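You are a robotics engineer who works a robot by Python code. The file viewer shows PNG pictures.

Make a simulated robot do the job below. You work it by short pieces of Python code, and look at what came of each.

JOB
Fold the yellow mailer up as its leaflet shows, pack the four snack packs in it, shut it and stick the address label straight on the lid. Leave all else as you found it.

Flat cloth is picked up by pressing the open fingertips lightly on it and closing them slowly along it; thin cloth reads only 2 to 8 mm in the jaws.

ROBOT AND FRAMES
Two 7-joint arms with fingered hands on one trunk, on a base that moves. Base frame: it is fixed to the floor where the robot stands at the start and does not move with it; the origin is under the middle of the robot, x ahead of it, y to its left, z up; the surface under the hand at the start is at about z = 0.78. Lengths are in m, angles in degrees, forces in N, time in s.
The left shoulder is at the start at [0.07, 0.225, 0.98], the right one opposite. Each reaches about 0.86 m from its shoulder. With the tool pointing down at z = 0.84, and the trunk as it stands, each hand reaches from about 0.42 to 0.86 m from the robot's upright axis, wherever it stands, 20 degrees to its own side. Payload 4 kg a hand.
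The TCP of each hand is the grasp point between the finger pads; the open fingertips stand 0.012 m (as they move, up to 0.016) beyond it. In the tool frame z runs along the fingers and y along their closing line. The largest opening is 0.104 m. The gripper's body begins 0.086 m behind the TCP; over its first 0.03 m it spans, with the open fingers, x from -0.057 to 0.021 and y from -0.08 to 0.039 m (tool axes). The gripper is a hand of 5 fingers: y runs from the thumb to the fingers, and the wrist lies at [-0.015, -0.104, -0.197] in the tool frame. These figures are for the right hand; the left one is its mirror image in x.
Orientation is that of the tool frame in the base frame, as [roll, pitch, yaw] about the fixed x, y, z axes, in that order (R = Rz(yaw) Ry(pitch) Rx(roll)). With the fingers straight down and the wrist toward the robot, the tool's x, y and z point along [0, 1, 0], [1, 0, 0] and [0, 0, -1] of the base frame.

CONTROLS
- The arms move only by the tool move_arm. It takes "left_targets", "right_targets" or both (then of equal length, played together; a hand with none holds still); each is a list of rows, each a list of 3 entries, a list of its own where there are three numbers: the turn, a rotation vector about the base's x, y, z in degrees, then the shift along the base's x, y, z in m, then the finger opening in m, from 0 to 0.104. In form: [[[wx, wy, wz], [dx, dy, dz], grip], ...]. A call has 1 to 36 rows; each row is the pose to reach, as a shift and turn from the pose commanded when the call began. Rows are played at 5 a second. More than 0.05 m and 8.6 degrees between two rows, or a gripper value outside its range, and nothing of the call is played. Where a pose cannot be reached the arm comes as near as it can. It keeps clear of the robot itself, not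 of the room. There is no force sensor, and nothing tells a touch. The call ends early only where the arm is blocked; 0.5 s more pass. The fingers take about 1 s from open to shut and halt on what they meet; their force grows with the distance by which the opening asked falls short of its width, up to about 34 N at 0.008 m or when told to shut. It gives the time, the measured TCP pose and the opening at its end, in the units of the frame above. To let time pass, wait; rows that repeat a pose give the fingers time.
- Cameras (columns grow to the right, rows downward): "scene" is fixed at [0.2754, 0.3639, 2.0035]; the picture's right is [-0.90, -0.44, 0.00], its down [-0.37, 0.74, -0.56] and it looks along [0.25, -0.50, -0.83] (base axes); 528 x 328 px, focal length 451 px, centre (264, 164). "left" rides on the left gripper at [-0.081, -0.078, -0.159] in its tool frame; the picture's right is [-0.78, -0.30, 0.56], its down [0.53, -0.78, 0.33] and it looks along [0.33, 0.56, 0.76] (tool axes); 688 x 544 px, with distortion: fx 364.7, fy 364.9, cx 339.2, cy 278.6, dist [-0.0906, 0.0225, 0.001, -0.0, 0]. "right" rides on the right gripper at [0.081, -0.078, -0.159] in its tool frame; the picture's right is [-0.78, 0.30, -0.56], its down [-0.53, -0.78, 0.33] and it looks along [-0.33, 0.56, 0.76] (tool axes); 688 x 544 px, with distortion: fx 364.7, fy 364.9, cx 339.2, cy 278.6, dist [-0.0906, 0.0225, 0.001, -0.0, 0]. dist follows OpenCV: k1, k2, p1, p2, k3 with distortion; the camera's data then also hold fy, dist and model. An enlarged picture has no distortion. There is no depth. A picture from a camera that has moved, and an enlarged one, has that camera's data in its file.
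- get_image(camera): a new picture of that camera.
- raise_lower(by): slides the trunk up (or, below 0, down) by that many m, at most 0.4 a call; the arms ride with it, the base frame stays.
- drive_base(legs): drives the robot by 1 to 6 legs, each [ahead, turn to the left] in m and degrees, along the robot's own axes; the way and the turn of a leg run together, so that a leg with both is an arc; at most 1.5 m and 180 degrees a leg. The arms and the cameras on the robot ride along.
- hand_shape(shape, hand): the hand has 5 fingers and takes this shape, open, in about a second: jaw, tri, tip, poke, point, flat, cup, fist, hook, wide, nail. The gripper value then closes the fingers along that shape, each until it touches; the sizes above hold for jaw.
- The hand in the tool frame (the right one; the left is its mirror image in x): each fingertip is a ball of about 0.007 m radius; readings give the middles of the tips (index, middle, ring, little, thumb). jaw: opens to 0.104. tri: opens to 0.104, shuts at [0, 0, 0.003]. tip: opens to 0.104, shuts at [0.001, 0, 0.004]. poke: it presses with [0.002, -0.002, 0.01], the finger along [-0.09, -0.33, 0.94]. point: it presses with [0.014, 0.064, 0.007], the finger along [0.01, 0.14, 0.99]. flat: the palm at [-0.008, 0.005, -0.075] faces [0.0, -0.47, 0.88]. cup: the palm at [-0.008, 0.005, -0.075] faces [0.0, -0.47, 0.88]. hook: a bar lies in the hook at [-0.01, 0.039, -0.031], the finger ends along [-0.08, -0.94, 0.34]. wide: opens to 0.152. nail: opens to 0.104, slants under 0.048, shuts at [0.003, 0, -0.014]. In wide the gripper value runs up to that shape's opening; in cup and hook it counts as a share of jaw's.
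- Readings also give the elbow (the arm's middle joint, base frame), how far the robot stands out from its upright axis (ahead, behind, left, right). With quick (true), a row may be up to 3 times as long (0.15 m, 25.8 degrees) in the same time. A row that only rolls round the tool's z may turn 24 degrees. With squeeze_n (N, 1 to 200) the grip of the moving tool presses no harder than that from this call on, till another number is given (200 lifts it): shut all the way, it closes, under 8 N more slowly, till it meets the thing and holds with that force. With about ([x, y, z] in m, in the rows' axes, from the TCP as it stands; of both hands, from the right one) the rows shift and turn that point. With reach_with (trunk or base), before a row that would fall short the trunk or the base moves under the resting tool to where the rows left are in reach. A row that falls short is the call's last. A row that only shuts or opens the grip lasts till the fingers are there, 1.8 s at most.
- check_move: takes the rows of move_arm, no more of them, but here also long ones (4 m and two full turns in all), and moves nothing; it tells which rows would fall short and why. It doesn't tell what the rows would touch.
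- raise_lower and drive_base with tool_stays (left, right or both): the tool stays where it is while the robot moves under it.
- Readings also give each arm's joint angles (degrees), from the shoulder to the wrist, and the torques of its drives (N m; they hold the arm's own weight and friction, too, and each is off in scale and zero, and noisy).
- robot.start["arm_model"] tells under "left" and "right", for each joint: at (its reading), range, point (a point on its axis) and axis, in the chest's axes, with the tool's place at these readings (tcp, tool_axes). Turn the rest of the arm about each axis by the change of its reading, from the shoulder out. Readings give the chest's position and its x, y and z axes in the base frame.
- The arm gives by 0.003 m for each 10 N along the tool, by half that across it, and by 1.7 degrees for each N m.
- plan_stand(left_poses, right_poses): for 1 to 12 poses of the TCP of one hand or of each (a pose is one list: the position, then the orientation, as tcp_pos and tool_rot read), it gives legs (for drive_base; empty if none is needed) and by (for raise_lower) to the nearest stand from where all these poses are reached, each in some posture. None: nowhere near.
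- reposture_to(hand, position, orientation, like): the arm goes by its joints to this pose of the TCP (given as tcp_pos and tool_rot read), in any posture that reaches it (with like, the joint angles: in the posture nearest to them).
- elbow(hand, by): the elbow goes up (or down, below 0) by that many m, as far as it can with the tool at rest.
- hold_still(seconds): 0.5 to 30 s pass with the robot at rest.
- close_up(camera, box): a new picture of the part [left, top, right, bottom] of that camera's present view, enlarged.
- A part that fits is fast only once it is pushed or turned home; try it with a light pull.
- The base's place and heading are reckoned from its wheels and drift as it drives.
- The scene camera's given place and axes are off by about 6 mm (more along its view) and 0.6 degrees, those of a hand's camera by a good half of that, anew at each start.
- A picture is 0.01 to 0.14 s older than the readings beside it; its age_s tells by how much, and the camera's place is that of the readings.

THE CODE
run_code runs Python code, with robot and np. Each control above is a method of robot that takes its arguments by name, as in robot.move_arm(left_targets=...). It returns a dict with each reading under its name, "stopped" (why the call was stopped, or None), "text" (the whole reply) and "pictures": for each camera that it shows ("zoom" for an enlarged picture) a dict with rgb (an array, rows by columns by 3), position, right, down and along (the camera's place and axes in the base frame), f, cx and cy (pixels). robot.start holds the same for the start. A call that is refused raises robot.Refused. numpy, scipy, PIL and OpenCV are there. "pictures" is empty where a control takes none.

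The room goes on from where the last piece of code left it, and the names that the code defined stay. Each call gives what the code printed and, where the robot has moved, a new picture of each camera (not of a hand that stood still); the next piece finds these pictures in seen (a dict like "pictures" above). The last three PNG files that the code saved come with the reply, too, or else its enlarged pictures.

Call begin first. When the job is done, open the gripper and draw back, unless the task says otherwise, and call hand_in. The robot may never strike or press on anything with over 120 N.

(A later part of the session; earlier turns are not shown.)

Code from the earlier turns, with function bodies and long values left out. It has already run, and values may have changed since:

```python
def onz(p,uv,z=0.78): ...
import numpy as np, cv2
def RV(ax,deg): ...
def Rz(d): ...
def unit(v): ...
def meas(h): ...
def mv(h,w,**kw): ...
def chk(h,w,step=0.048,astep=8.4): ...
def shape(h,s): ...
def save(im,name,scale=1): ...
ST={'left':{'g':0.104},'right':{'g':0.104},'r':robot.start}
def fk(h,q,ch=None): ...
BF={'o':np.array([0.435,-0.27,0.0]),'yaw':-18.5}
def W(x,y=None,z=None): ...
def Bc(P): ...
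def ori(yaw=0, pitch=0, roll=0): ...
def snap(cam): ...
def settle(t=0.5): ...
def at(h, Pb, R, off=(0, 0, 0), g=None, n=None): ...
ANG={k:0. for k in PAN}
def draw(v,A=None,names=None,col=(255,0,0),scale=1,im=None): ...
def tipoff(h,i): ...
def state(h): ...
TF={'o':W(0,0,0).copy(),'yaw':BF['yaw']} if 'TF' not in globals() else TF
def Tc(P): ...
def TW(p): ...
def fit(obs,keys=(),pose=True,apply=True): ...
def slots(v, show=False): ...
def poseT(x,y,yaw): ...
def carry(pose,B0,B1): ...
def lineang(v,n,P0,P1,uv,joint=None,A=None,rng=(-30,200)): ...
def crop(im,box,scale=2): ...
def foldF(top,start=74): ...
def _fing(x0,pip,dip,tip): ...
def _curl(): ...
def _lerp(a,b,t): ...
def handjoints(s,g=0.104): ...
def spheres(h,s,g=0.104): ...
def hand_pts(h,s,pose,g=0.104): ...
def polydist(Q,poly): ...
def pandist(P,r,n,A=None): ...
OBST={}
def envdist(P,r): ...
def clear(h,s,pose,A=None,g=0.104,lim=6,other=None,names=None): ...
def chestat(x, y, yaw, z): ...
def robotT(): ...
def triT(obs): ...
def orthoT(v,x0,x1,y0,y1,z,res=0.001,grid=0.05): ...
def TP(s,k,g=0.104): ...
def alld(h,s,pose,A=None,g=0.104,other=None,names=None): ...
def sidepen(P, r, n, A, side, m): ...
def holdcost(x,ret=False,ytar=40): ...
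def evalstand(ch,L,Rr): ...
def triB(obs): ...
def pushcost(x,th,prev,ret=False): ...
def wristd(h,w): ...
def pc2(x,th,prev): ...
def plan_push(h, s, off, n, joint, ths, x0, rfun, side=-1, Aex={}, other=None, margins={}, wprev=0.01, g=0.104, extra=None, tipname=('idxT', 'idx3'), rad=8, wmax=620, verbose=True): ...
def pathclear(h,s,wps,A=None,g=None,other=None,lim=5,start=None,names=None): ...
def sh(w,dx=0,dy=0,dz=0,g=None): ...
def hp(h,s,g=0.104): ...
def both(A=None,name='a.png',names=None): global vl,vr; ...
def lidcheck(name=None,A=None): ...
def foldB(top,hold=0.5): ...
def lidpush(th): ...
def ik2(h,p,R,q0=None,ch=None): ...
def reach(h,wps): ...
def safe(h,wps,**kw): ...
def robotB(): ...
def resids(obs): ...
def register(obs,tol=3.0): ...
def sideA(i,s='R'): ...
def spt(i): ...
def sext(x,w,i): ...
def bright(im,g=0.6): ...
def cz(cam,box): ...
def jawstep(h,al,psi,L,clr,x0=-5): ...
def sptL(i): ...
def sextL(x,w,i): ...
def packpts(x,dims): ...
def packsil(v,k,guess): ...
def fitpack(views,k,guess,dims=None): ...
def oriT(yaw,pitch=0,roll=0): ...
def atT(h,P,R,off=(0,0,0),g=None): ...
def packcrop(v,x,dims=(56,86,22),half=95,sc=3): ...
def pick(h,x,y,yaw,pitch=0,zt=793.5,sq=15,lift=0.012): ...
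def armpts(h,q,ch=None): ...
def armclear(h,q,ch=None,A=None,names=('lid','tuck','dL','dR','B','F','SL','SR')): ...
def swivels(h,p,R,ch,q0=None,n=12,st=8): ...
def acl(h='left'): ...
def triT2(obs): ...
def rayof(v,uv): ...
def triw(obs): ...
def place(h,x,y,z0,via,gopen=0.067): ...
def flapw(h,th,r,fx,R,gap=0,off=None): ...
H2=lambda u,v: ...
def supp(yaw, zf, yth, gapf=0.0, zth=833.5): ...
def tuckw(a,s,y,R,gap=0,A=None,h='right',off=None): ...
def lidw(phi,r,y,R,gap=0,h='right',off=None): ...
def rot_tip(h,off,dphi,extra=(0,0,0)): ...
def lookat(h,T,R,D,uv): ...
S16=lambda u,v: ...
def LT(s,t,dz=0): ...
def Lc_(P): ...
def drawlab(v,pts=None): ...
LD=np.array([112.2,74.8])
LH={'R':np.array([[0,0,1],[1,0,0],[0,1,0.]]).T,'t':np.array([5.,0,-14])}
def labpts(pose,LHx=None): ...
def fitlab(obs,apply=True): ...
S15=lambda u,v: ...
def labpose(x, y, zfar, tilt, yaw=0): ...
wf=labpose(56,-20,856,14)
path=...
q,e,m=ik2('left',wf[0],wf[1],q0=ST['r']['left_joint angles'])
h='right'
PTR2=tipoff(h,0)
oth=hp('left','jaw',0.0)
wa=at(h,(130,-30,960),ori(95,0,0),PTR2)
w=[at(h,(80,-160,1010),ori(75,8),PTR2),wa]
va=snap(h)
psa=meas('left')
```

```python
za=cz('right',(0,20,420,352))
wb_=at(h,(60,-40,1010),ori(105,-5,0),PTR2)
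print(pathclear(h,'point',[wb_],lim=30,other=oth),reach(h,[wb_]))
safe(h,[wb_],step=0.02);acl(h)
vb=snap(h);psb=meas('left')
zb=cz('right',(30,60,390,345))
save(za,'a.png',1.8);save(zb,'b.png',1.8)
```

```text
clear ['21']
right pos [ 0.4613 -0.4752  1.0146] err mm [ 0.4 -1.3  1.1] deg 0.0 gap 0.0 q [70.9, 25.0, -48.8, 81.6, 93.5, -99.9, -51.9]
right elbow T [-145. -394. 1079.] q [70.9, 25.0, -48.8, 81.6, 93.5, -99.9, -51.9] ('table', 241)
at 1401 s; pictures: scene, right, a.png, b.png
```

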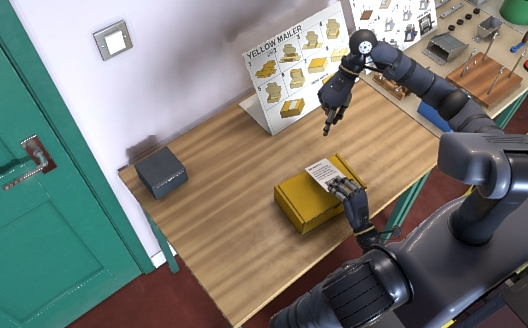

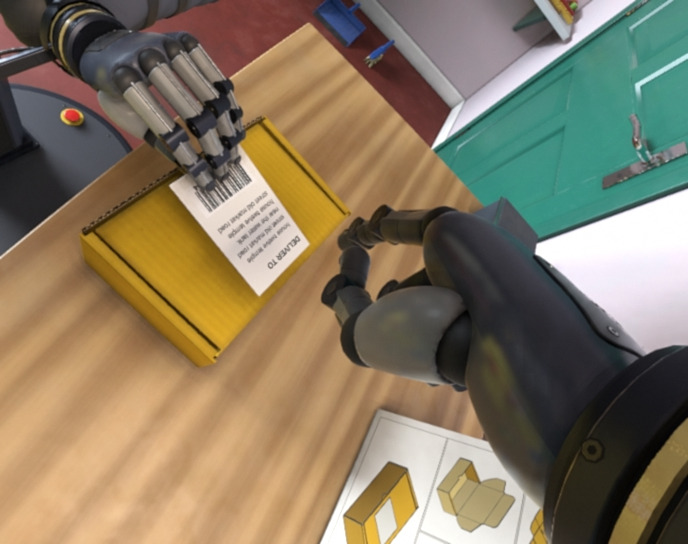

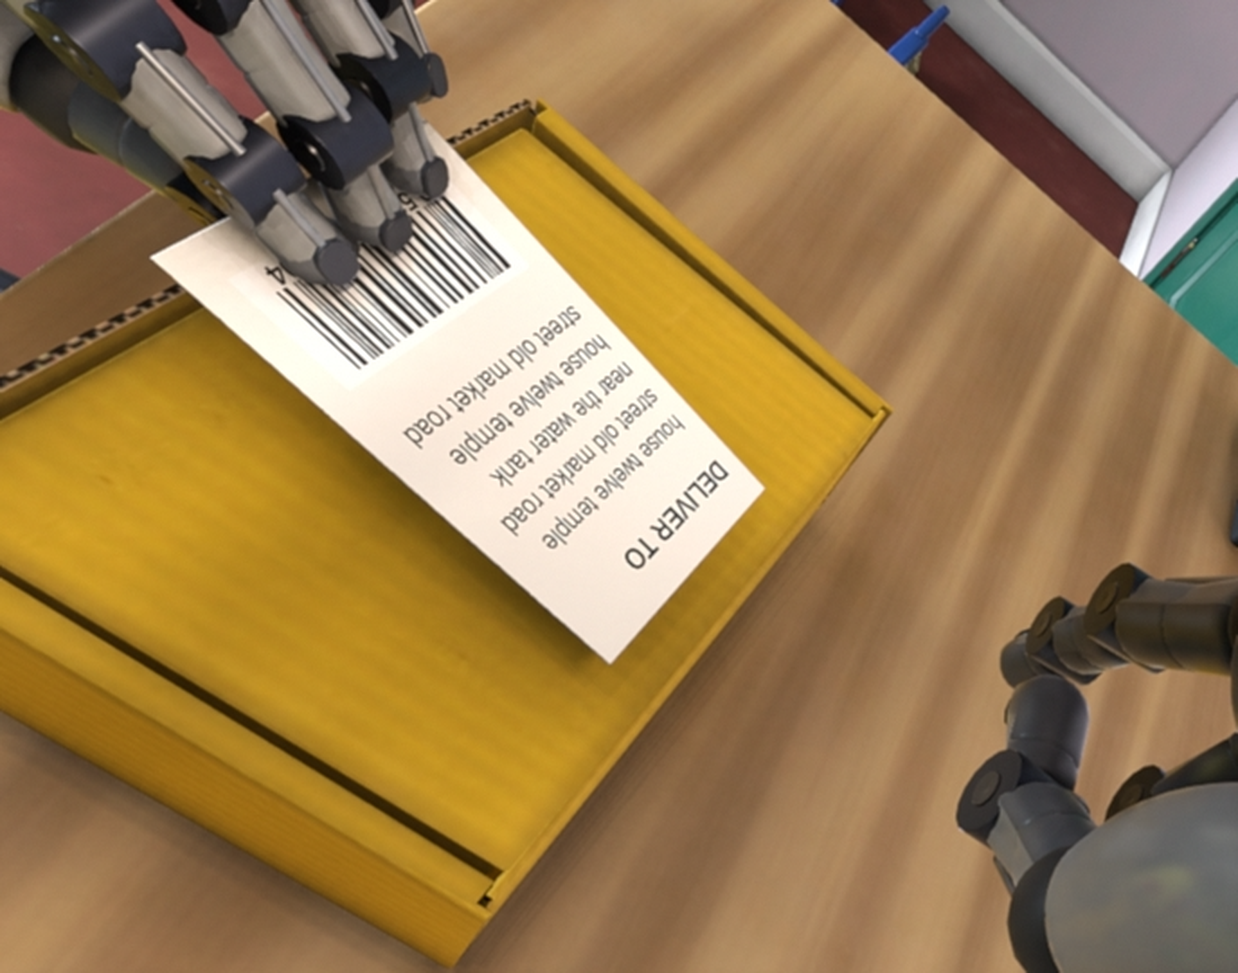

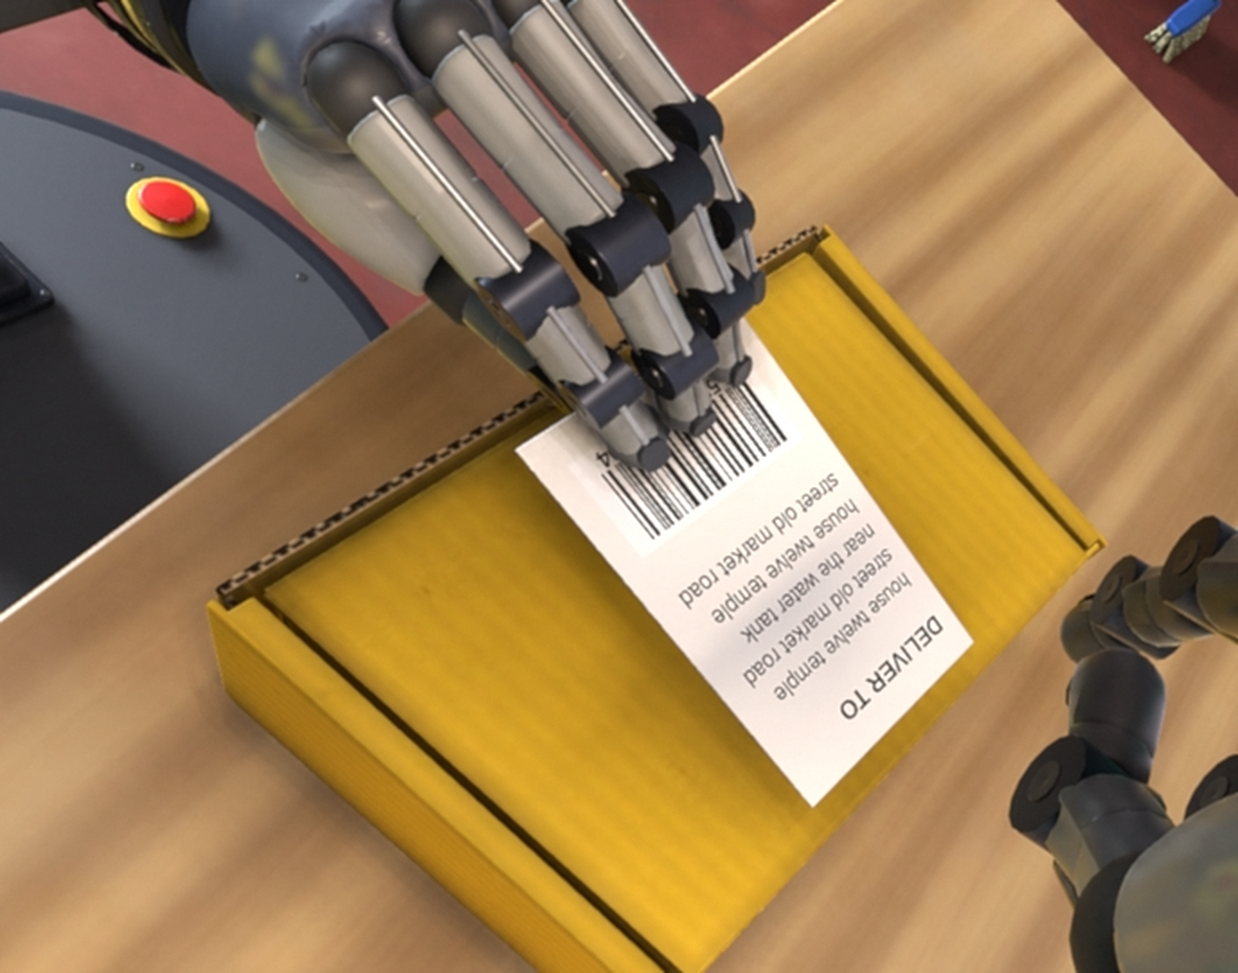

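```python
S18=lambda u,v:((u+0.5)/1.8-0.5,(v+0.5)/1.8-0.5)
obs=[(za,'SL',(75,190,-1),S18(891,410)),(za,'SL',(-75.5,190,-1),S18(540,99)),(za,'SR',(75,-190,-1),S18(493,915)),(za,'base',(75,-117,-1),S18(452,967)),
     (zb,'SR',(-75.5,-190,-1),S18(207,603)),(zb,'base',(-75.5,-117,-1),S18(224,692)),(zb,'SL',(-75.5,190,-1),S18(826,226)),(zb,'SL',(75,190,-1),S18(1107,544)),(vb,'SR',(75,-190,-1),(216,362))]
fit(obs)
for nm,o in {'SL back':[(za,S18(891,410)),(zb,S18(1107,544))],'SL front':[(za,S18(540,99)),(zb,S18(826,226))],'SR back':[(za,S18(493,915)),(vb,(216,362))],'lid FL':[(za,S18(524,127)),(zb,S18(806,251))],
   'FR':[(za,S18(151,257)),(zb,S18(515,450))],'BR':[(za,S18(610,663)),(zb,S18(814,806))],'BL':[(za,S18(765,488)),(zb,S18(973,643))]}.items():
    P,e=triw(o);print(nm,np.round(Bc(P)*1000,1),e)
for nm,v,uv,zz in [('SR front',zb,(207,603),856),('SL front',zb,(826,226),856),('SL back',zb,(1107,544),856),('SL back',za,(891,410),856),('SR back',za,(493,915),856),('lidFR',zb,(264,590),851),('lidFL',zb,(806,251),851),('lidBR',za,(503,873),855)]:
    print(nm,np.round(Bc(onz(v,S18(*uv),zz/1000))*1000,1))
vl=snap('left');zl=cz('left',(300,250,500,408));psl=meas('left');save(zl,'a.png',1.5)
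print({k:np.round(Bc(v)*1000,1) for k,v in labpts(psl).items()})
```

```text
box in table frame [ 20.6 -62.9] yaw -13.73 {} res [0.5 1.9 4.9 4.  3.1 5.2 2.5 2.7 0.5]
SL back [ 74.7 113.5 858.3] [1.1, 1.1]
SL front [-74.7 115.6 856.8] [1.9, 1.7]
SR back [  75.5 -116.3  856.4] [2.7, 1.3]
lid FL [-72.8 105.6 851.6] [2.2, 2.0]
FR [-49.8 -58.  913.3] [2.9, 2.3]
BR [ 60.6 -57.8 886.8] [1.4, 1.2]
BL [ 61.2  15.6 890.2] [2.0, 1.9]
SR front [ -76.2 -117.9  856. ]
SL front [-75.4 115.1 856. ]
SL back [ 74.4 114.9 856. ]
SL back [ 75.1 116.8 856. ]
SR back [  75.8 -115.2  856. ]
lidFR [ -73.4 -105.4  851. ]
lidFL [-73.5 104.8 851. ]
lidBR [  71.5 -105.1  855. ]
{'FL': array([-46.9,  18.9, 912.6]), 'FR': array([-47. , -55.9, 912.8]), 'BR': array([ 62. , -56. , 886.2]), 'BL': array([ 62.1,  18.8, 886. ])}
at 1402 s; pictures: scene, a.png
```

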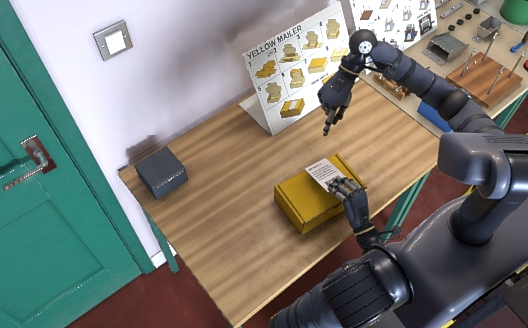

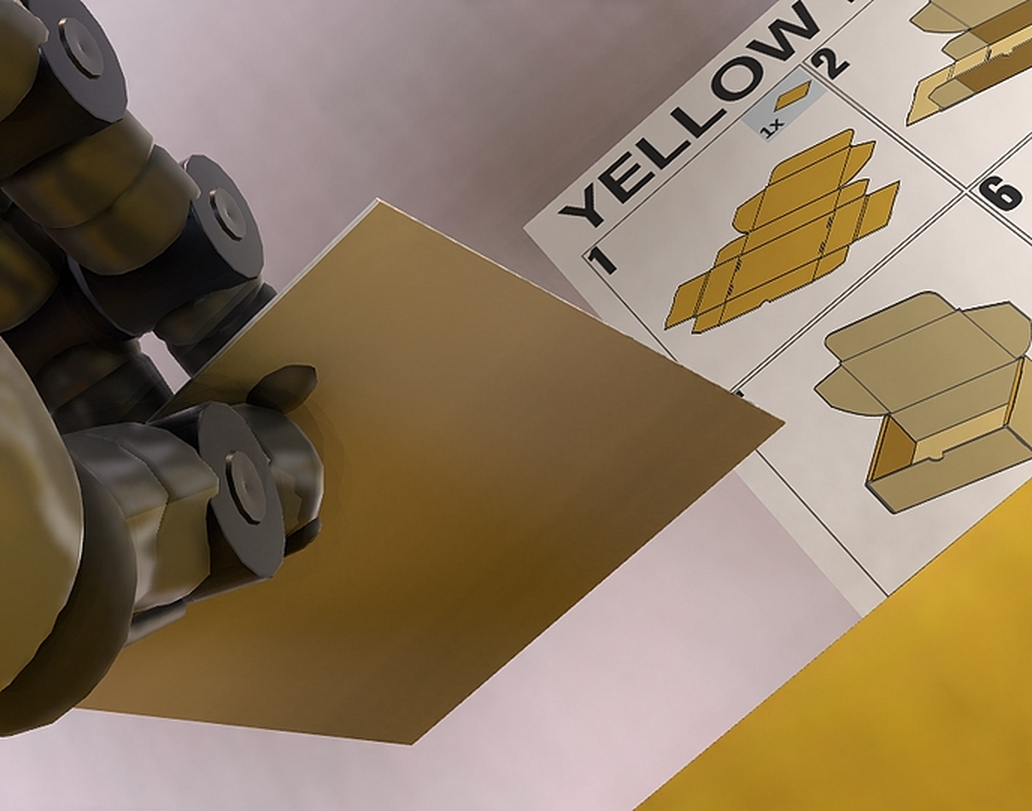

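```python
obs=[(zl,psl,'FR',S15(378,199),0.5),(zl,psl,'BR',S15(785,423),0.5),(zl,psl,'BL',S15(412,745),0.5),
 (za,psa,'FR',S18(151,257),0.5),(za,psa,'BR',S18(610,663),0.5),(za,psa,'BL',S18(765,488),0.5),(zb,psb,'FR',S18(515,450),0.5),(zb,psb,'BR',S18(814,806),0.5),(zb,psb,'BL',S18(973,643),0.5)]
fitlab(obs)
print({k:np.round(Bc(v)*1000,1) for k,v in labpts(psl).items()})
ANG.update(lid=92.5)
w=labpose(56.5,-20,860,15);print(clear('left','jaw',w,g=0.0,lim=15))
safe('left',[w],step=0.005,astep=1,verbose=False);settle()
print({k:np.round(Bc(v)*1000,1) for k,v in labpts(meas('left')).items()});acl()
wc=at('right',(125,-25,905),ori(88,8,0),PTR2);print(pathclear('right','point',[wc],lim=20,other=hp('left','jaw',0)))
safe('right',[wc],step=0.02,verbose=False)
vc=snap('right');psc=meas('left');zc=cz('right',(20,20,380,305))
save(np.hstack([zc['rgb'],drawlab(dict(zc,rgb=draw(zc,None,['F','lid','SL','SR'])),np.array(list(labpts(psc).values())))]),'a.png')
```

```text
t [ 5.9 -2.  -9. ] rot [  0.4  -2.7 -11.2] res [0.3 1.7 0.9 2.6 2.5 3.6 3.1 0.7 0.5]
{'FL': array([-48.4,  18.3, 912.1]), 'FR': array([-48.7, -56.5, 911.4]), 'BR': array([ 60.2, -56.7, 884.6]), 'BL': array([ 60.5,  18.1, 885.3])}
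F:th2=12
{'FL': array([-52.6,  17.6, 887.1]), 'FR': array([-52.3, -57.2, 887.1]), 'BR': array([ 56.2, -56.8, 858.7]), 'BL': array([ 55.9,  18. , 858.6])}
left elbow T [-198.  309.  856.] q [12.0, 18.6, -82.9, 107.1, -98.5, -80.0, 81.8] ('table', 78)
clear
at 1406 s; pictures: scene, right, left, a.png
```

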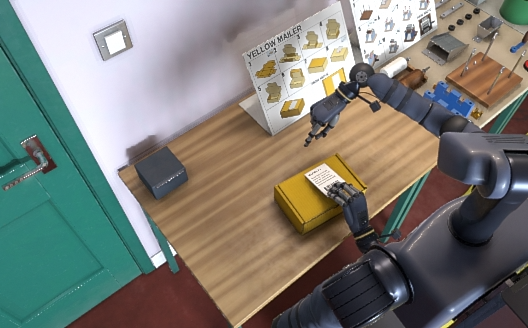

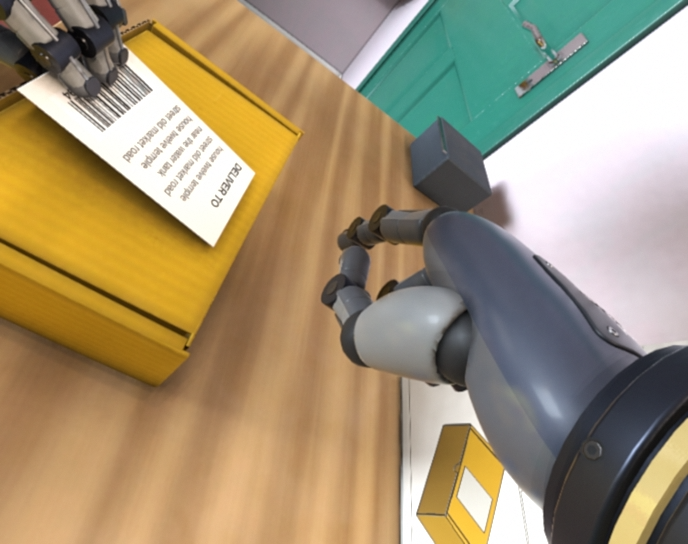

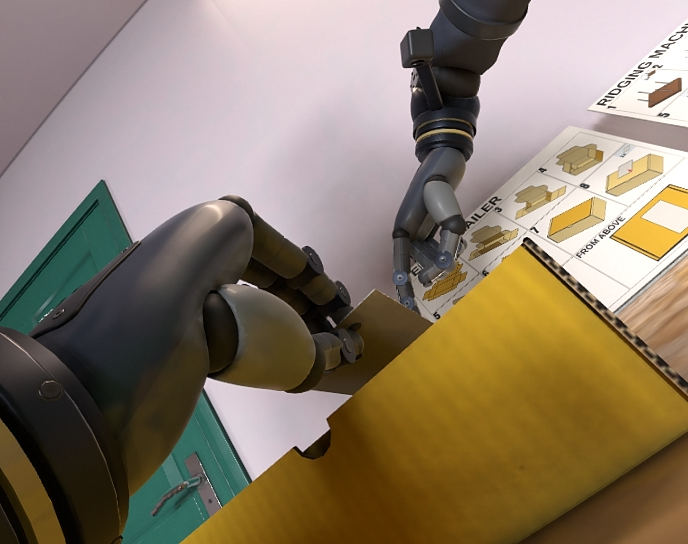

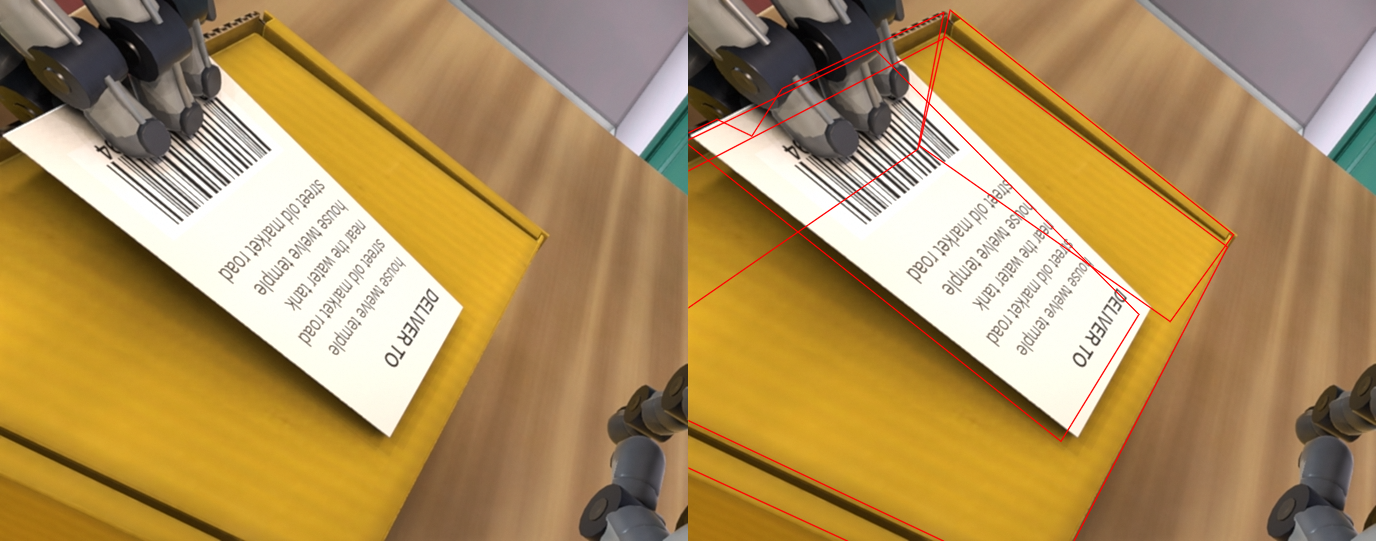

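```python
wd=at('right',(150,20,985),ori(112,-8,0),PTR2);print(pathclear('right','point',[wd],lim=20,other=hp('left','jaw',0)),reach('right',[wd]))
wd=at('right',(70,20,975),ori(110,-8,0),PTR2);print(pathclear('right','point',[wd],lim=20,other=hp('left','jaw',0)),reach('right',[wd]))
safe('right',[wd],step=0.02,verbose=False)
vd=snap('right');psd=meas('left');zd=cz('right',(40,120,370,381))
save(zd,'a.png',1.8)
zs=cz('scene',(270,145,375,235));save(zs,'b.png',2)
```

```text
clear ['18']
clear ['23']
at 1408 s; pictures: scene, right, a.png, b.png
```

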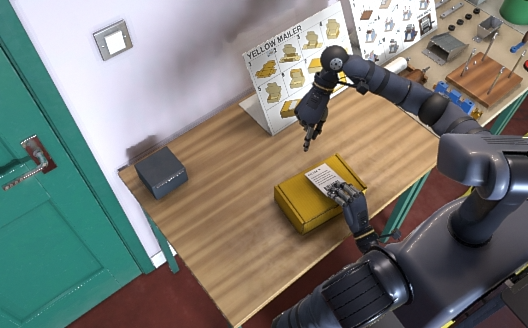

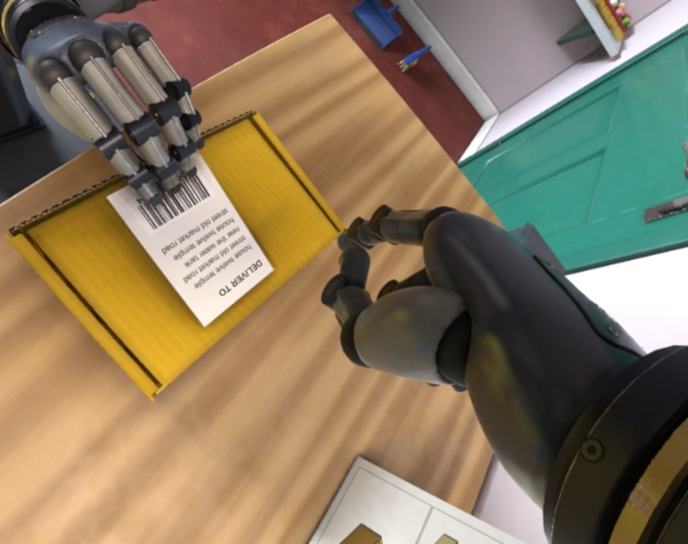

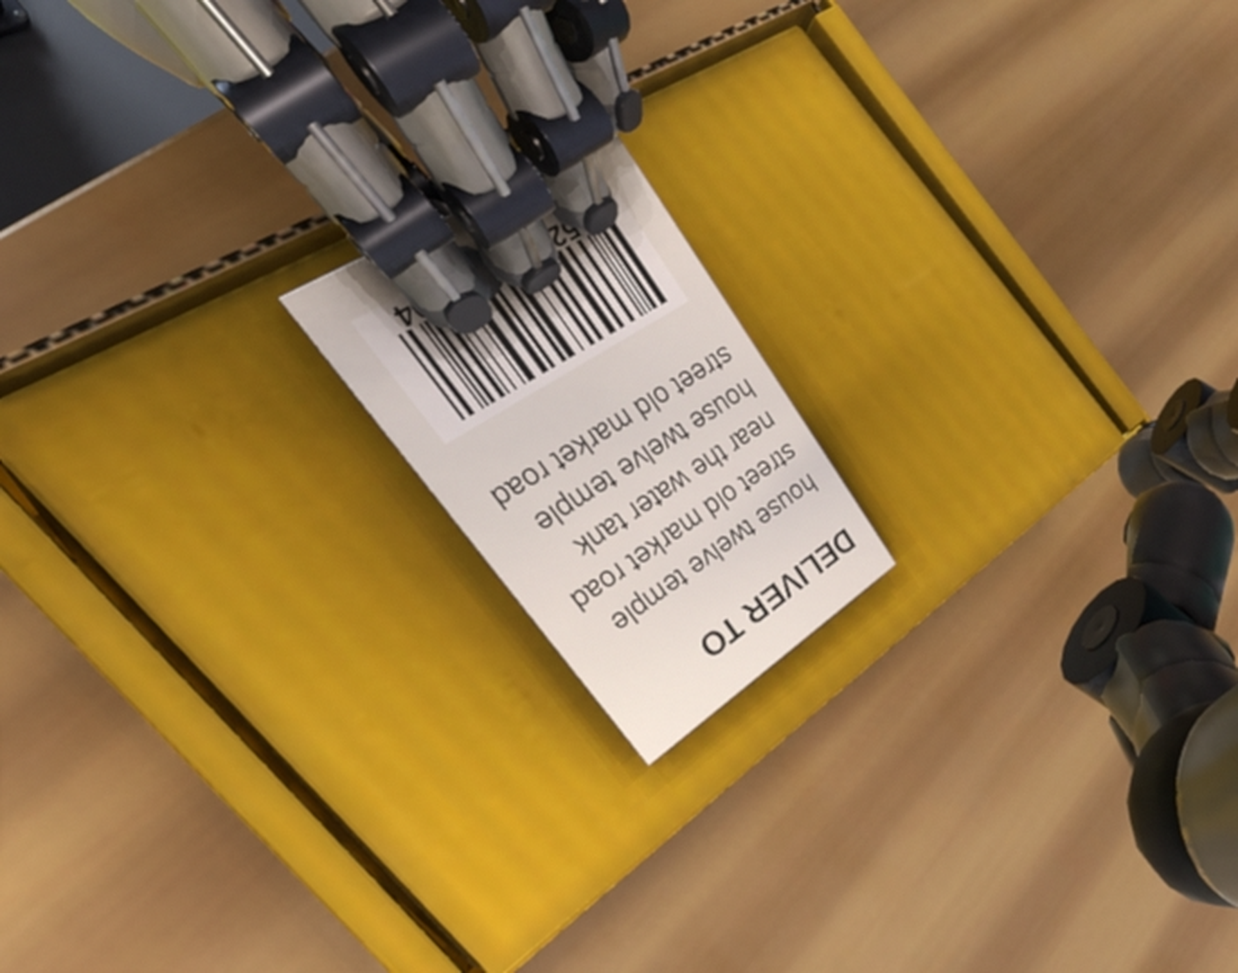

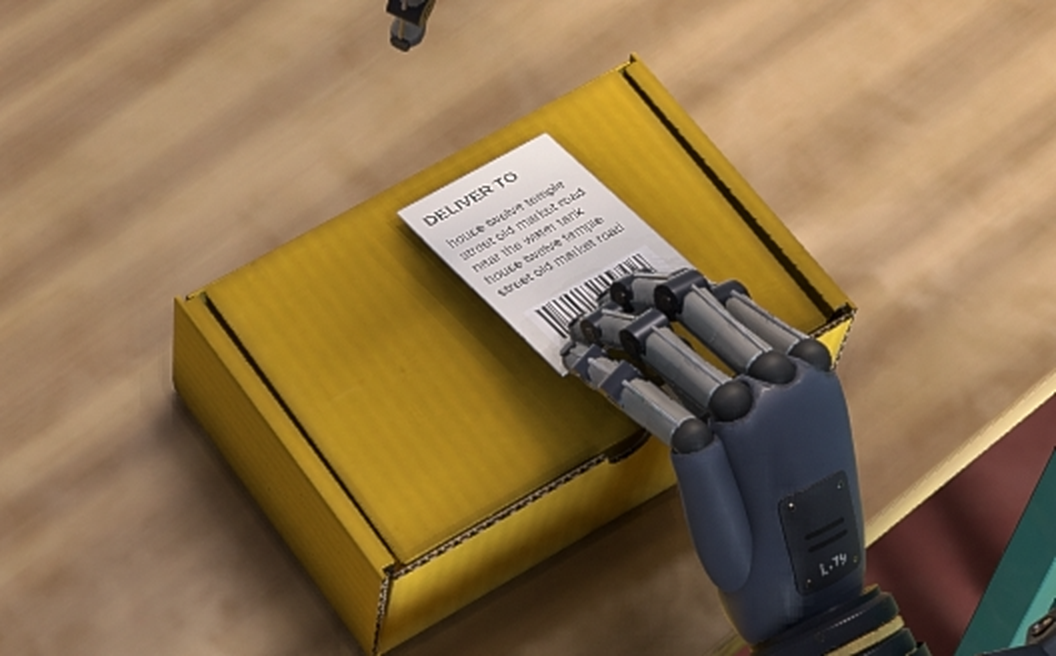

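```python
S2=lambda u,v:((u+0.5)/2-0.5,(v+0.5)/2-0.5)
for nm,o in {'BR':[(zc,(390,437)),(zd,S18(649,765))],'BL':[(zc,(463,308)),(zd,S18(896,564))],'FR':[(zc,(3,133)),(zd,S18(278,298))],'SL back':[(zc,(549,236)),(zd,S18(1150,421))],'SR back':[(vc,(189,354)),(vd,(154,401))],
  'BR+s':[(zc,(390,437)),(zd,S18(649,765)),(zs,S2(546,133))],'BL+s':[(zc,(463,308)),(zd,S18(896,564)),(zs,S2(396,212))],'SLb+s':[(zc,(549,236)),(zd,S18(1150,421)),(zs,S2(174,297))],'SRb+s':[(vc,(189,354)),(vd,(154,401)),(zs,S2(635,55))]}.items():
    P,e=triw(o);print(nm,np.round(Bc(P)*1000,1),e)
for v,pts in ((zd,[S18(508,972),S18(1120,448)]),(zc,[(385,540),(538,240)])):
    print('back edge',[np.round(Bc(onz(v,p,0.8557))*1000,1) for p in pts])
print('front edge',[np.round(Bc(onz(zd,S18(*p),0.8516))*1000,1) for p in [(2,400),(800,27)]])
```

```text
BR [ 59.  -56.5 864.8] [3.1, 2.5]
BL [ 58.6  19.7 863.5] [0.5, 0.4]
FR [-52.5 -55.6 889.2] [2.8, 1.6]
SL back [ 75.4 117.4 855. ] [3.6, 3.4]
SR back [  76.  -116.4  856. ] [0.2, 0.1]
BR+s [ 59.1 -55.4 862.7] [3.4, 3.0, 0.3]
BL+s [ 58.9  20.6 862.6] [0.3, 1.4, 0.7]
SLb+s [ 75.8 118.2 854.6] [2.9, 4.1, 1.0]
SRb+s [  76.2 -116.   854.3] [0.6, 0.6, 0.2]
back edge [array([  72.8, -102.3,  855.7]), array([ 73.7, 102.1, 855.7])]
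back edge [array([ 74.9, -85.7, 855.7]), array([ 73.2, 106.8, 855.7])]
front edge [array([-72.3, -97.7, 851.6]), array([-71.4, 106. , 851.6])]
at 1408 s; pictures: none, as the robot has not moved
```

```python
w=labpose(55.5,-20.5,852.8,18.0);print(np.round(Bc(w[0])*1000,1),clear('left','jaw',w,g=0.0,lim=20),'|',clear('left','jaw',w,g=0.008,lim=20))
mv('left',[(w[0],w[1],None,6)],verbose=False);settle()
print({k:np.round(Bc(v)*1000,1) for k,v in labpts(meas('left')).items()})
ze=cz('right',(40,120,370,381))
mv('left',[(w[0]+[0,0,0.002],w[1],0.007,2)],verbose=False);settle(1);state('left')
zf2=cz('right',(40,120,370,381));save(np.hstack([ze['rgb'],zf2['rgb']]),'a.png')
zl=cz('left',(290,230,490,388));save(zl,'b.png')
```

```text
[-42.1 -26.2 885.5] F:th2=12 lid:th2=17 tuck:th2=17 | F:th2=8 lid:th2=12 tuck:th2=12
{'FL': array([-52.1,  16.2, 887.4]), 'FR': array([-51.8, -58.6, 887.4]), 'BR': array([ 55.1, -58.2, 853.4]), 'BL': array([ 54.8,  16.6, 853.4])}
left tcp [-42.6 -26.4 887.8] cmd [-42.1 -26.2 887.5] gap 0.0062 tips [[-36.6, -33.4, 895.3], [-36.2, -17.3, 898.7], [-39.4, -0.8, 904.2], [-49.4, 12.8, 912.0], [-43.0, -24.3, 876.0]]
at 1412 s; pictures: scene, left, a.png, b.png
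```

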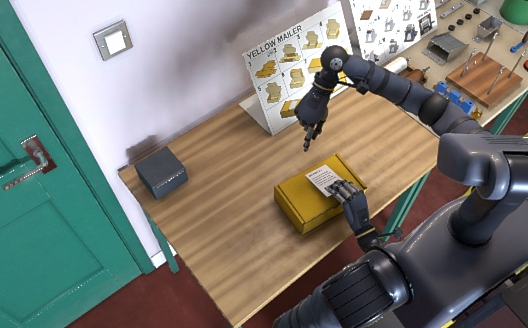

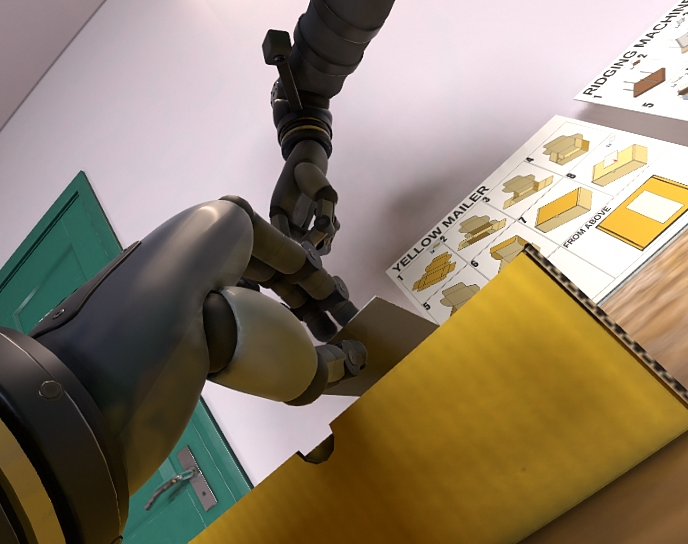

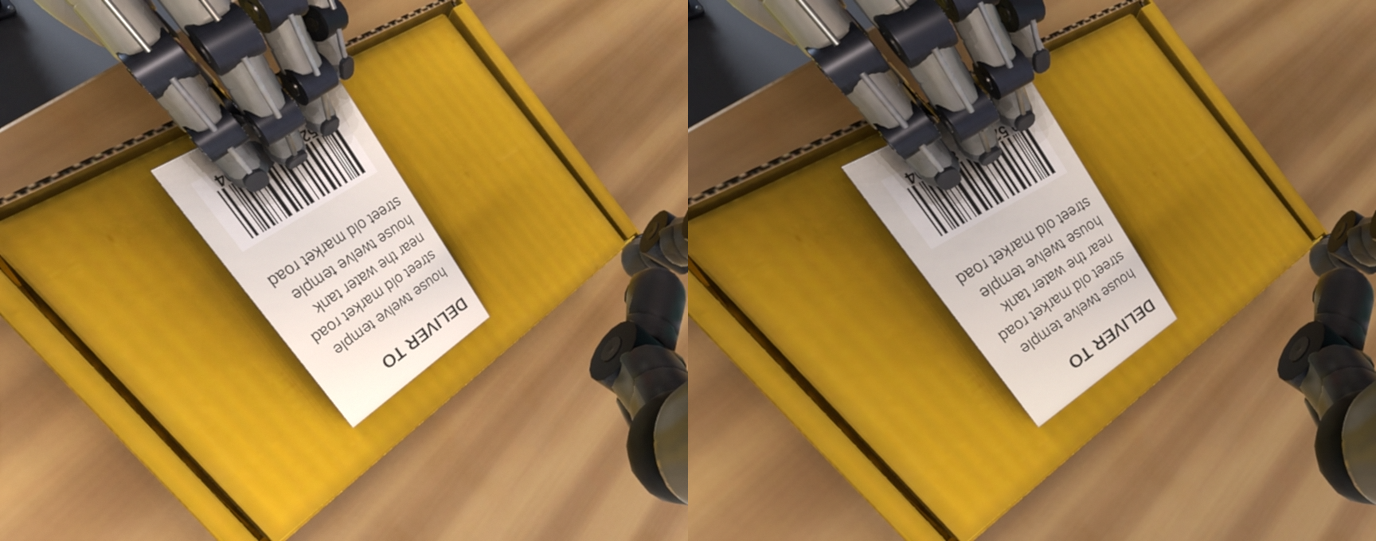

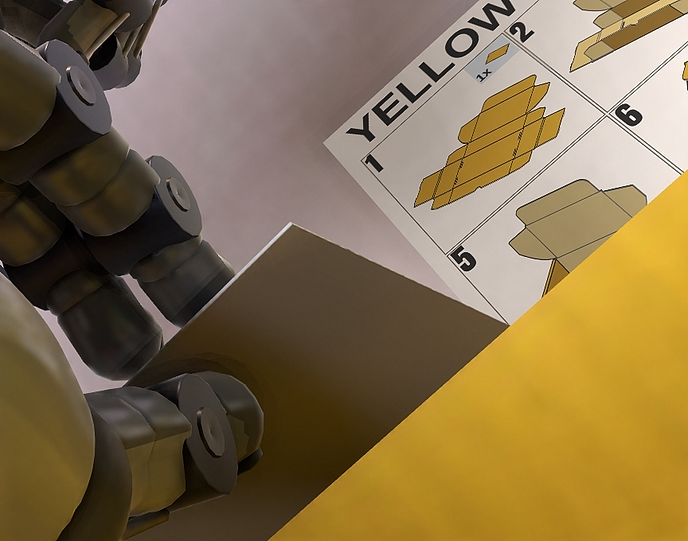

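```python
h='left';Rc=ST[h]['R'].copy();th=np.array(ST['r']['left_fingertips'][4]);print(th)
def thw(P,dp,g):
    R=Rz(BF['yaw'])@RV([0,1,0],dp)@Rz(-BF['yaw'])@Rc;off=th+np.array([0,-(g-0.007)*0.47,0])
    return (W(np.array(P)/1000)-R@off,R,g,None)
ws=[thw((-42.7,-24.2,876),8,0.012),thw((-43,-24.2,874),16,0.018),thw((-44,-24.2,868),20,0.018),thw((-45,-24.2,863.5),22,0.018)]
for w in ws: print(clear(h,'jaw',w,g=w[2],lim=10),reach(h,[w]))
safe(h,ws,step=0.002,astep=1.5,verbose=False);settle();state(h)
zg=cz('right',(40,120,370,381));save(np.hstack([zf2['rgb'],zg['rgb']]),'a.png')
```

```text
[-0.0003 -0.0115  0.0032]
 ['28']
 ['24']
lid:thT=9 ['23']
lid:thT=4 F:th2=9 tuck:th2=9 ['22']
left tcp [-36.7 -27.3 878.6] cmd [-37.  -27.3 878.1] gap 0.0173 tips [[-24.5, -35.8, 886.7], [-22.7, -19.4, 890.1], [-24.0, -3.5, 895.9], [-31.4, 10.9, 906.5], [-45.4, -23.5, 863.4]]
at 1417 s; pictures: scene, left, a.png
```

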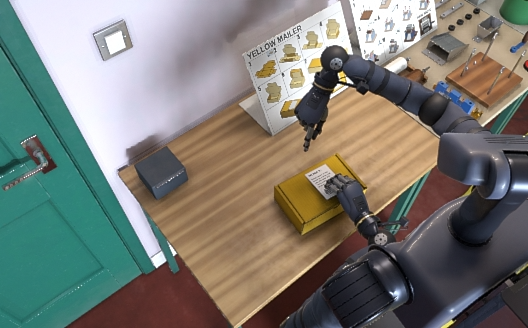

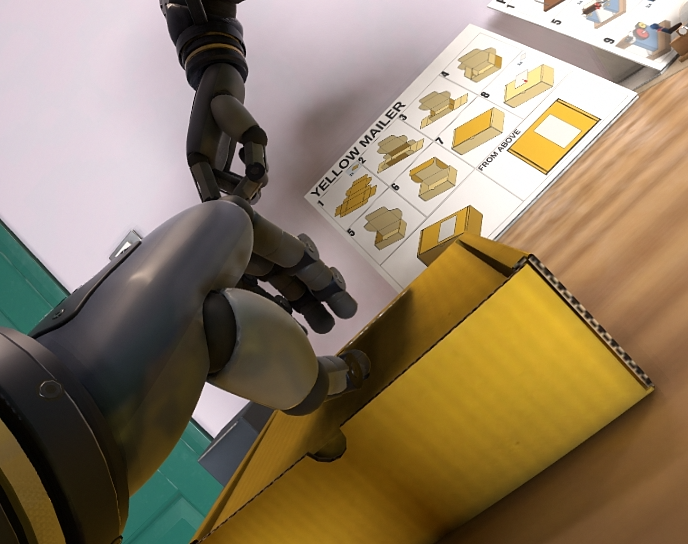

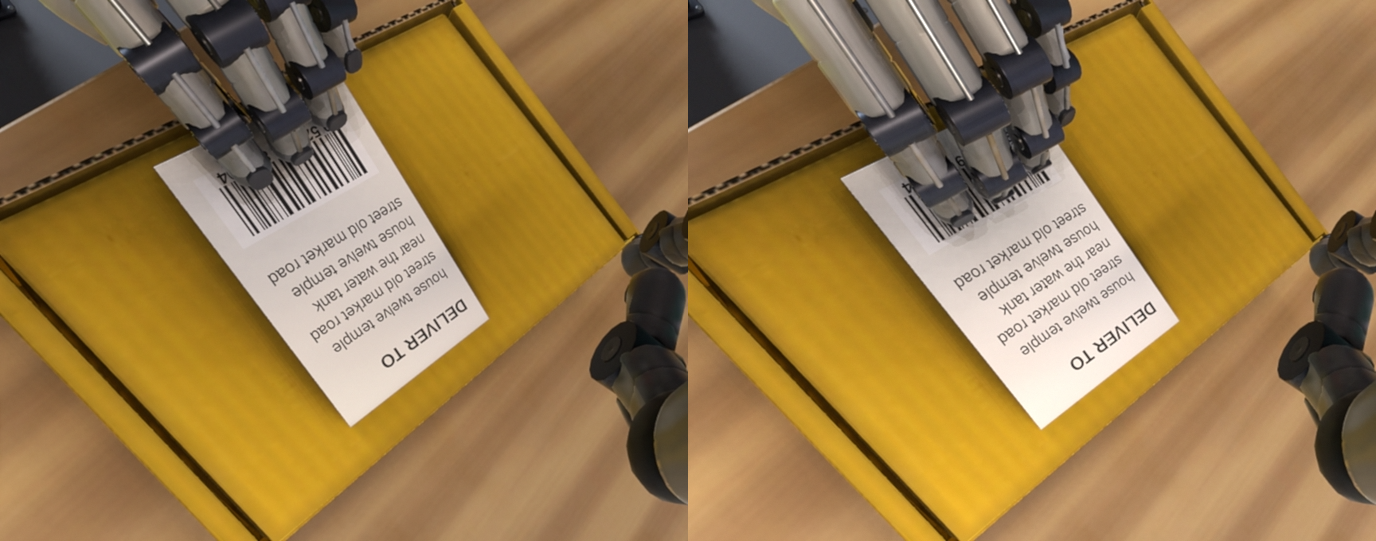

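```python
def labcorners(z):
    im=z['rgb'].astype(int);m=((im[...,2]>150)&(im[...,0]>170)&(im[...,1]>160)).astype(np.uint8)
    m=cv2.morphologyEx(m,cv2.MORPH_OPEN,np.ones((2,2),np.uint8))
    n,lab,st,_=cv2.connectedComponentsWithStats(m);P=np.argwhere(lab==1+np.argmax(st[1:,4]))[:,::-1].astype(float)
    Q=Bc(np.array([onz(z,p,0.856) for p in cv2.convexHull(P.astype(np.float32))[:,0]]))*1000
    return {k:np.round(Q[np.argmax(Q[:,:2]@d)][:2],1) for k,d in {'BR':(1,-1),'BL':(1,1),'FR':(-1,-1),'FL':(-1,1)}.items()}
print(labcorners(zf2));print(labcorners(zg))
mv(h,[thw((-50,-24.2,863),22,0.018)],step=0.001,verbose=False);settle();state(h)
zh=cz('right',(40,120,370,381));print(labcorners(zh));save(np.hstack([zg['rgb'],zh['rgb']]),'a.png')
```

```text
{'BR': array([ 56.5, -57.8]), 'BL': array([58.4, 17.2]), 'FR': array([-64.5, -47.9]), 'FL': array([-56.9,  35.1])}
{'BR': array([ 57.9, -58. ]), 'BL': array([59.7, 17.4]), 'FR': array([-60.8, -51.1]), 'FL': array([-33. ,  26.7])}
left tcp [-43.5 -27.9 878.3] cmd [-42.  -27.3 877.6] gap 0.0173 tips [[-31.2, -36.3, 886.4], [-29.5, -19.9, 889.8], [-30.8, -4.1, 895.6], [-38.2, 10.3, 906.2], [-52.1, -24.0, 863.1]]
{'BR': array([ 57.9, -57.9]), 'BL': array([59.7, 17.4]), 'FR': array([-38.6, -52.3]), 'FL': array([-38.6,  26.4])}
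at 1418 s; pictures: scene, left, a.png
```

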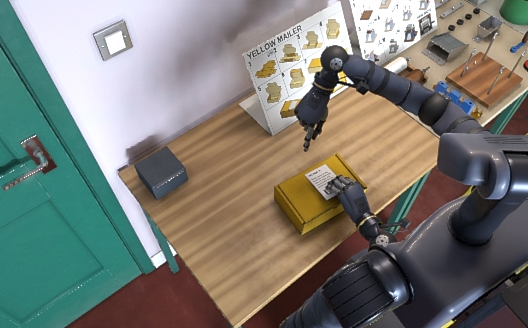

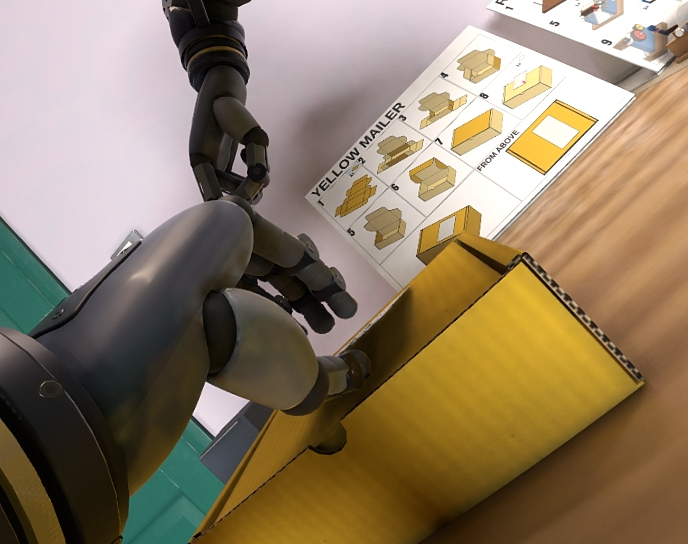

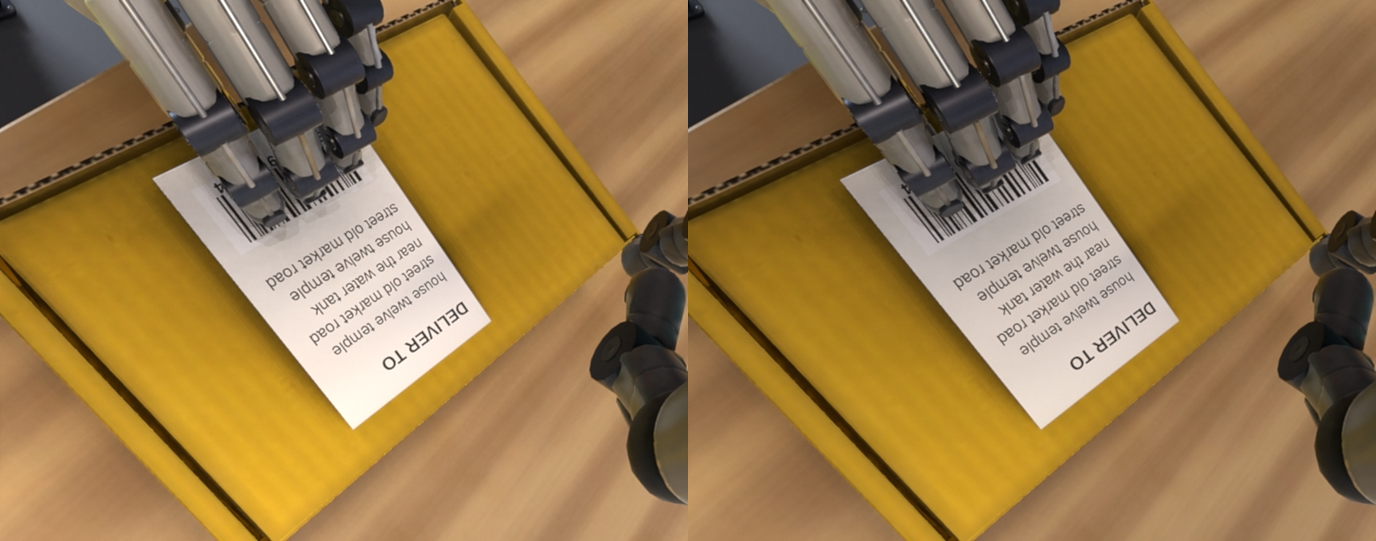

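```python
def edgefit(z,a,b,zs,wd=5,ch=2,sign=1,n=40):
    # subpixel edge between picture points a,b; heights zs at the two ends
    im=cv2.GaussianBlur(z['rgb'][...,ch].astype(np.float32),(0,0),0.8);a=np.array(a,float);b=np.array(b,float);d=unit(b-a);nn=np.array([-d[1],d[0]]);out=[]
    for t in np.linspace(0.05,0.95,n):
        p=a+(b-a)*t;s=np.arange(-wd,wd+0.01,0.25);q=(p+s[:,None]*nn).astype(np.float32)
        pr=cv2.remap(im,q[:,0][None],q[:,1][None],cv2.INTER_LINEAR)[0];g=np.abs(np.gradient(pr));g=np.maximum(g-0.5*g.max(),0);out.append(p+nn*(g@s/g.sum()))
    out=np.array(out);vx,vy,x0,y0=cv2.fitLine(out.astype(np.float32),cv2.DIST_HUBER,0,0.01,0.01)[:,0];dd=np.array([vx,vy]);p0=np.array([x0,y0])
    P=[Bc(onz(z,p0+dd*((e-p0)@dd),zz/1000))*1000 for e,zz in zip((a,b),zs)]
    return np.round(P[0][:2],1),np.round(P[1][:2],1),round(float(np.degrees(np.arctan2(*(P[1]-P[0])[1::-1]))),2)
print('label right',edgefit(zh,(152,178),(353,430),(872,856)))
print('label far',edgefit(zh,(353,430),(491,322),(856,856)))
print('lid back',edgefit(zh,(290,535),(618,252),(855.7,855.7)))
print('SL outer',edgefit(zh,(465,4),(636,230),(856,856),ch=2))
print('lid right',edgefit(zh,(10,258),(255,530),(852,855.5),ch=0,wd=4))
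```

```text
label right (array([-55.7, -55.8]), array([ 58.2, -58.2]), -1.19)
label far (array([ 57.9, -58.2]), array([59.4, 17.8]), 88.84)
lid back (array([ 73.5, -99.5]), array([74. , 98.6]), 89.84)
SL outer (array([-70.1, 117.9]), array([ 71.2, 117.4]), -0.21)
lid right (array([ -59.8, -104.6]), array([  63.6, -105.1]), -0.24)
at 1418 s; pictures: none, as the robot has not moved
```

```python
mv(h,[thw((-49.5,-26.3,863),22,0.018)],step=0.001,verbose=False);settle();state(h)
zi=cz('right',(40,120,370,381));c=labcorners(zi);print(c)
print('label right',edgefit(zi,(148,181),(353,430),(872,856),wd=7))
print('label far',edgefit(zi,(353,430),(491,322),(856,856)))
save(zi,'a.png')
```

```text
left tcp [-42.5 -28.5 878.4] cmd [-41.5 -29.4 877.6] gap 0.0173 tips [[-30.2, -37.0, 886.5], [-28.5, -20.6, 889.9], [-29.8, -4.7, 895.7], [-37.2, 9.7, 906.3], [-51.1, -24.7, 863.2]]
{'BR': array([ 58.4, -58. ]), 'BL': array([59.6, 17.3]), 'FR': array([-41. , -53.9]), 'FL': array([-38.1,  25.3])}
label right (array([-55.5, -57.3]), array([ 58.1, -58.3]), -0.49)
label far (array([ 58.7, -58.3]), array([59.3, 17.7]), 89.55)
at 1420 s; pictures: scene, a.png
```

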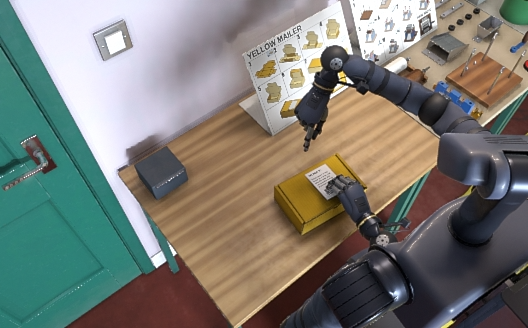

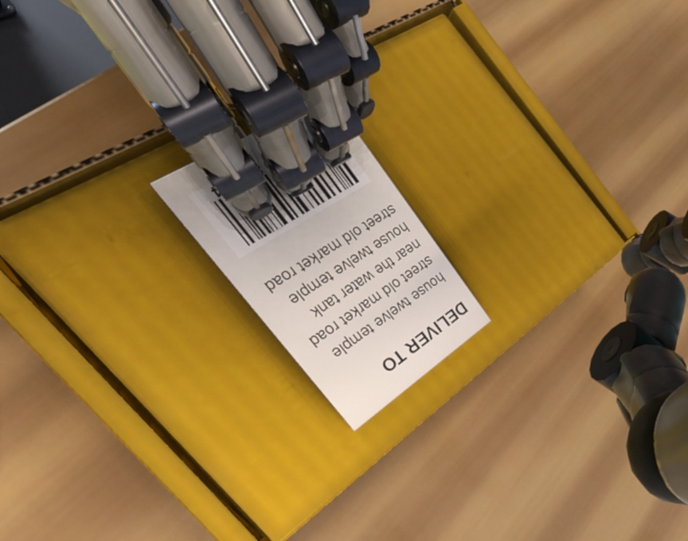

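```python
ws=[thw((-58,-26.5,862.5),22,0.018),thw((-66,-26.5,864),22,0.018)]
for w in ws: print(clear(h,'jaw',w,g=0.018,lim=8))
mv(h,ws,step=0.001,verbose=False);settle();state(h)
zj=cz('right',(40,120,370,381))
mv(h,[thw((-74,-26.5,876),22,0.018),thw((-85,-10,915),22,0.018)],step=0.006,verbose=False);settle()
zk=cz('right',(40,120,370,381));print(labcorners(zk))
save(np.hstack([zj['rgb'],zk['rgb']]),'a.png')
```

```text
lid:thT=4 F:th3=4 tuck:th3=6
F:th3=4 lid:thT=5 tuck:thT=6
left tcp [-57.6 -31.1 879. ] cmd [-58.  -29.6 878.6] gap 0.0173 tips [[-45.3, -39.5, 887.1], [-43.6, -23.1, 890.5], [-44.9, -7.3, 896.3], [-52.3, 7.1, 906.9], [-66.2, -27.2, 863.8]]
{'BR': array([ 62.1, -58. ]), 'BL': array([62.6, 17.3]), 'FR': array([-50.1, -58.7]), 'FL': array([-49.9,  16.1])}
at 1426 s; pictures: scene, left, a.png
```

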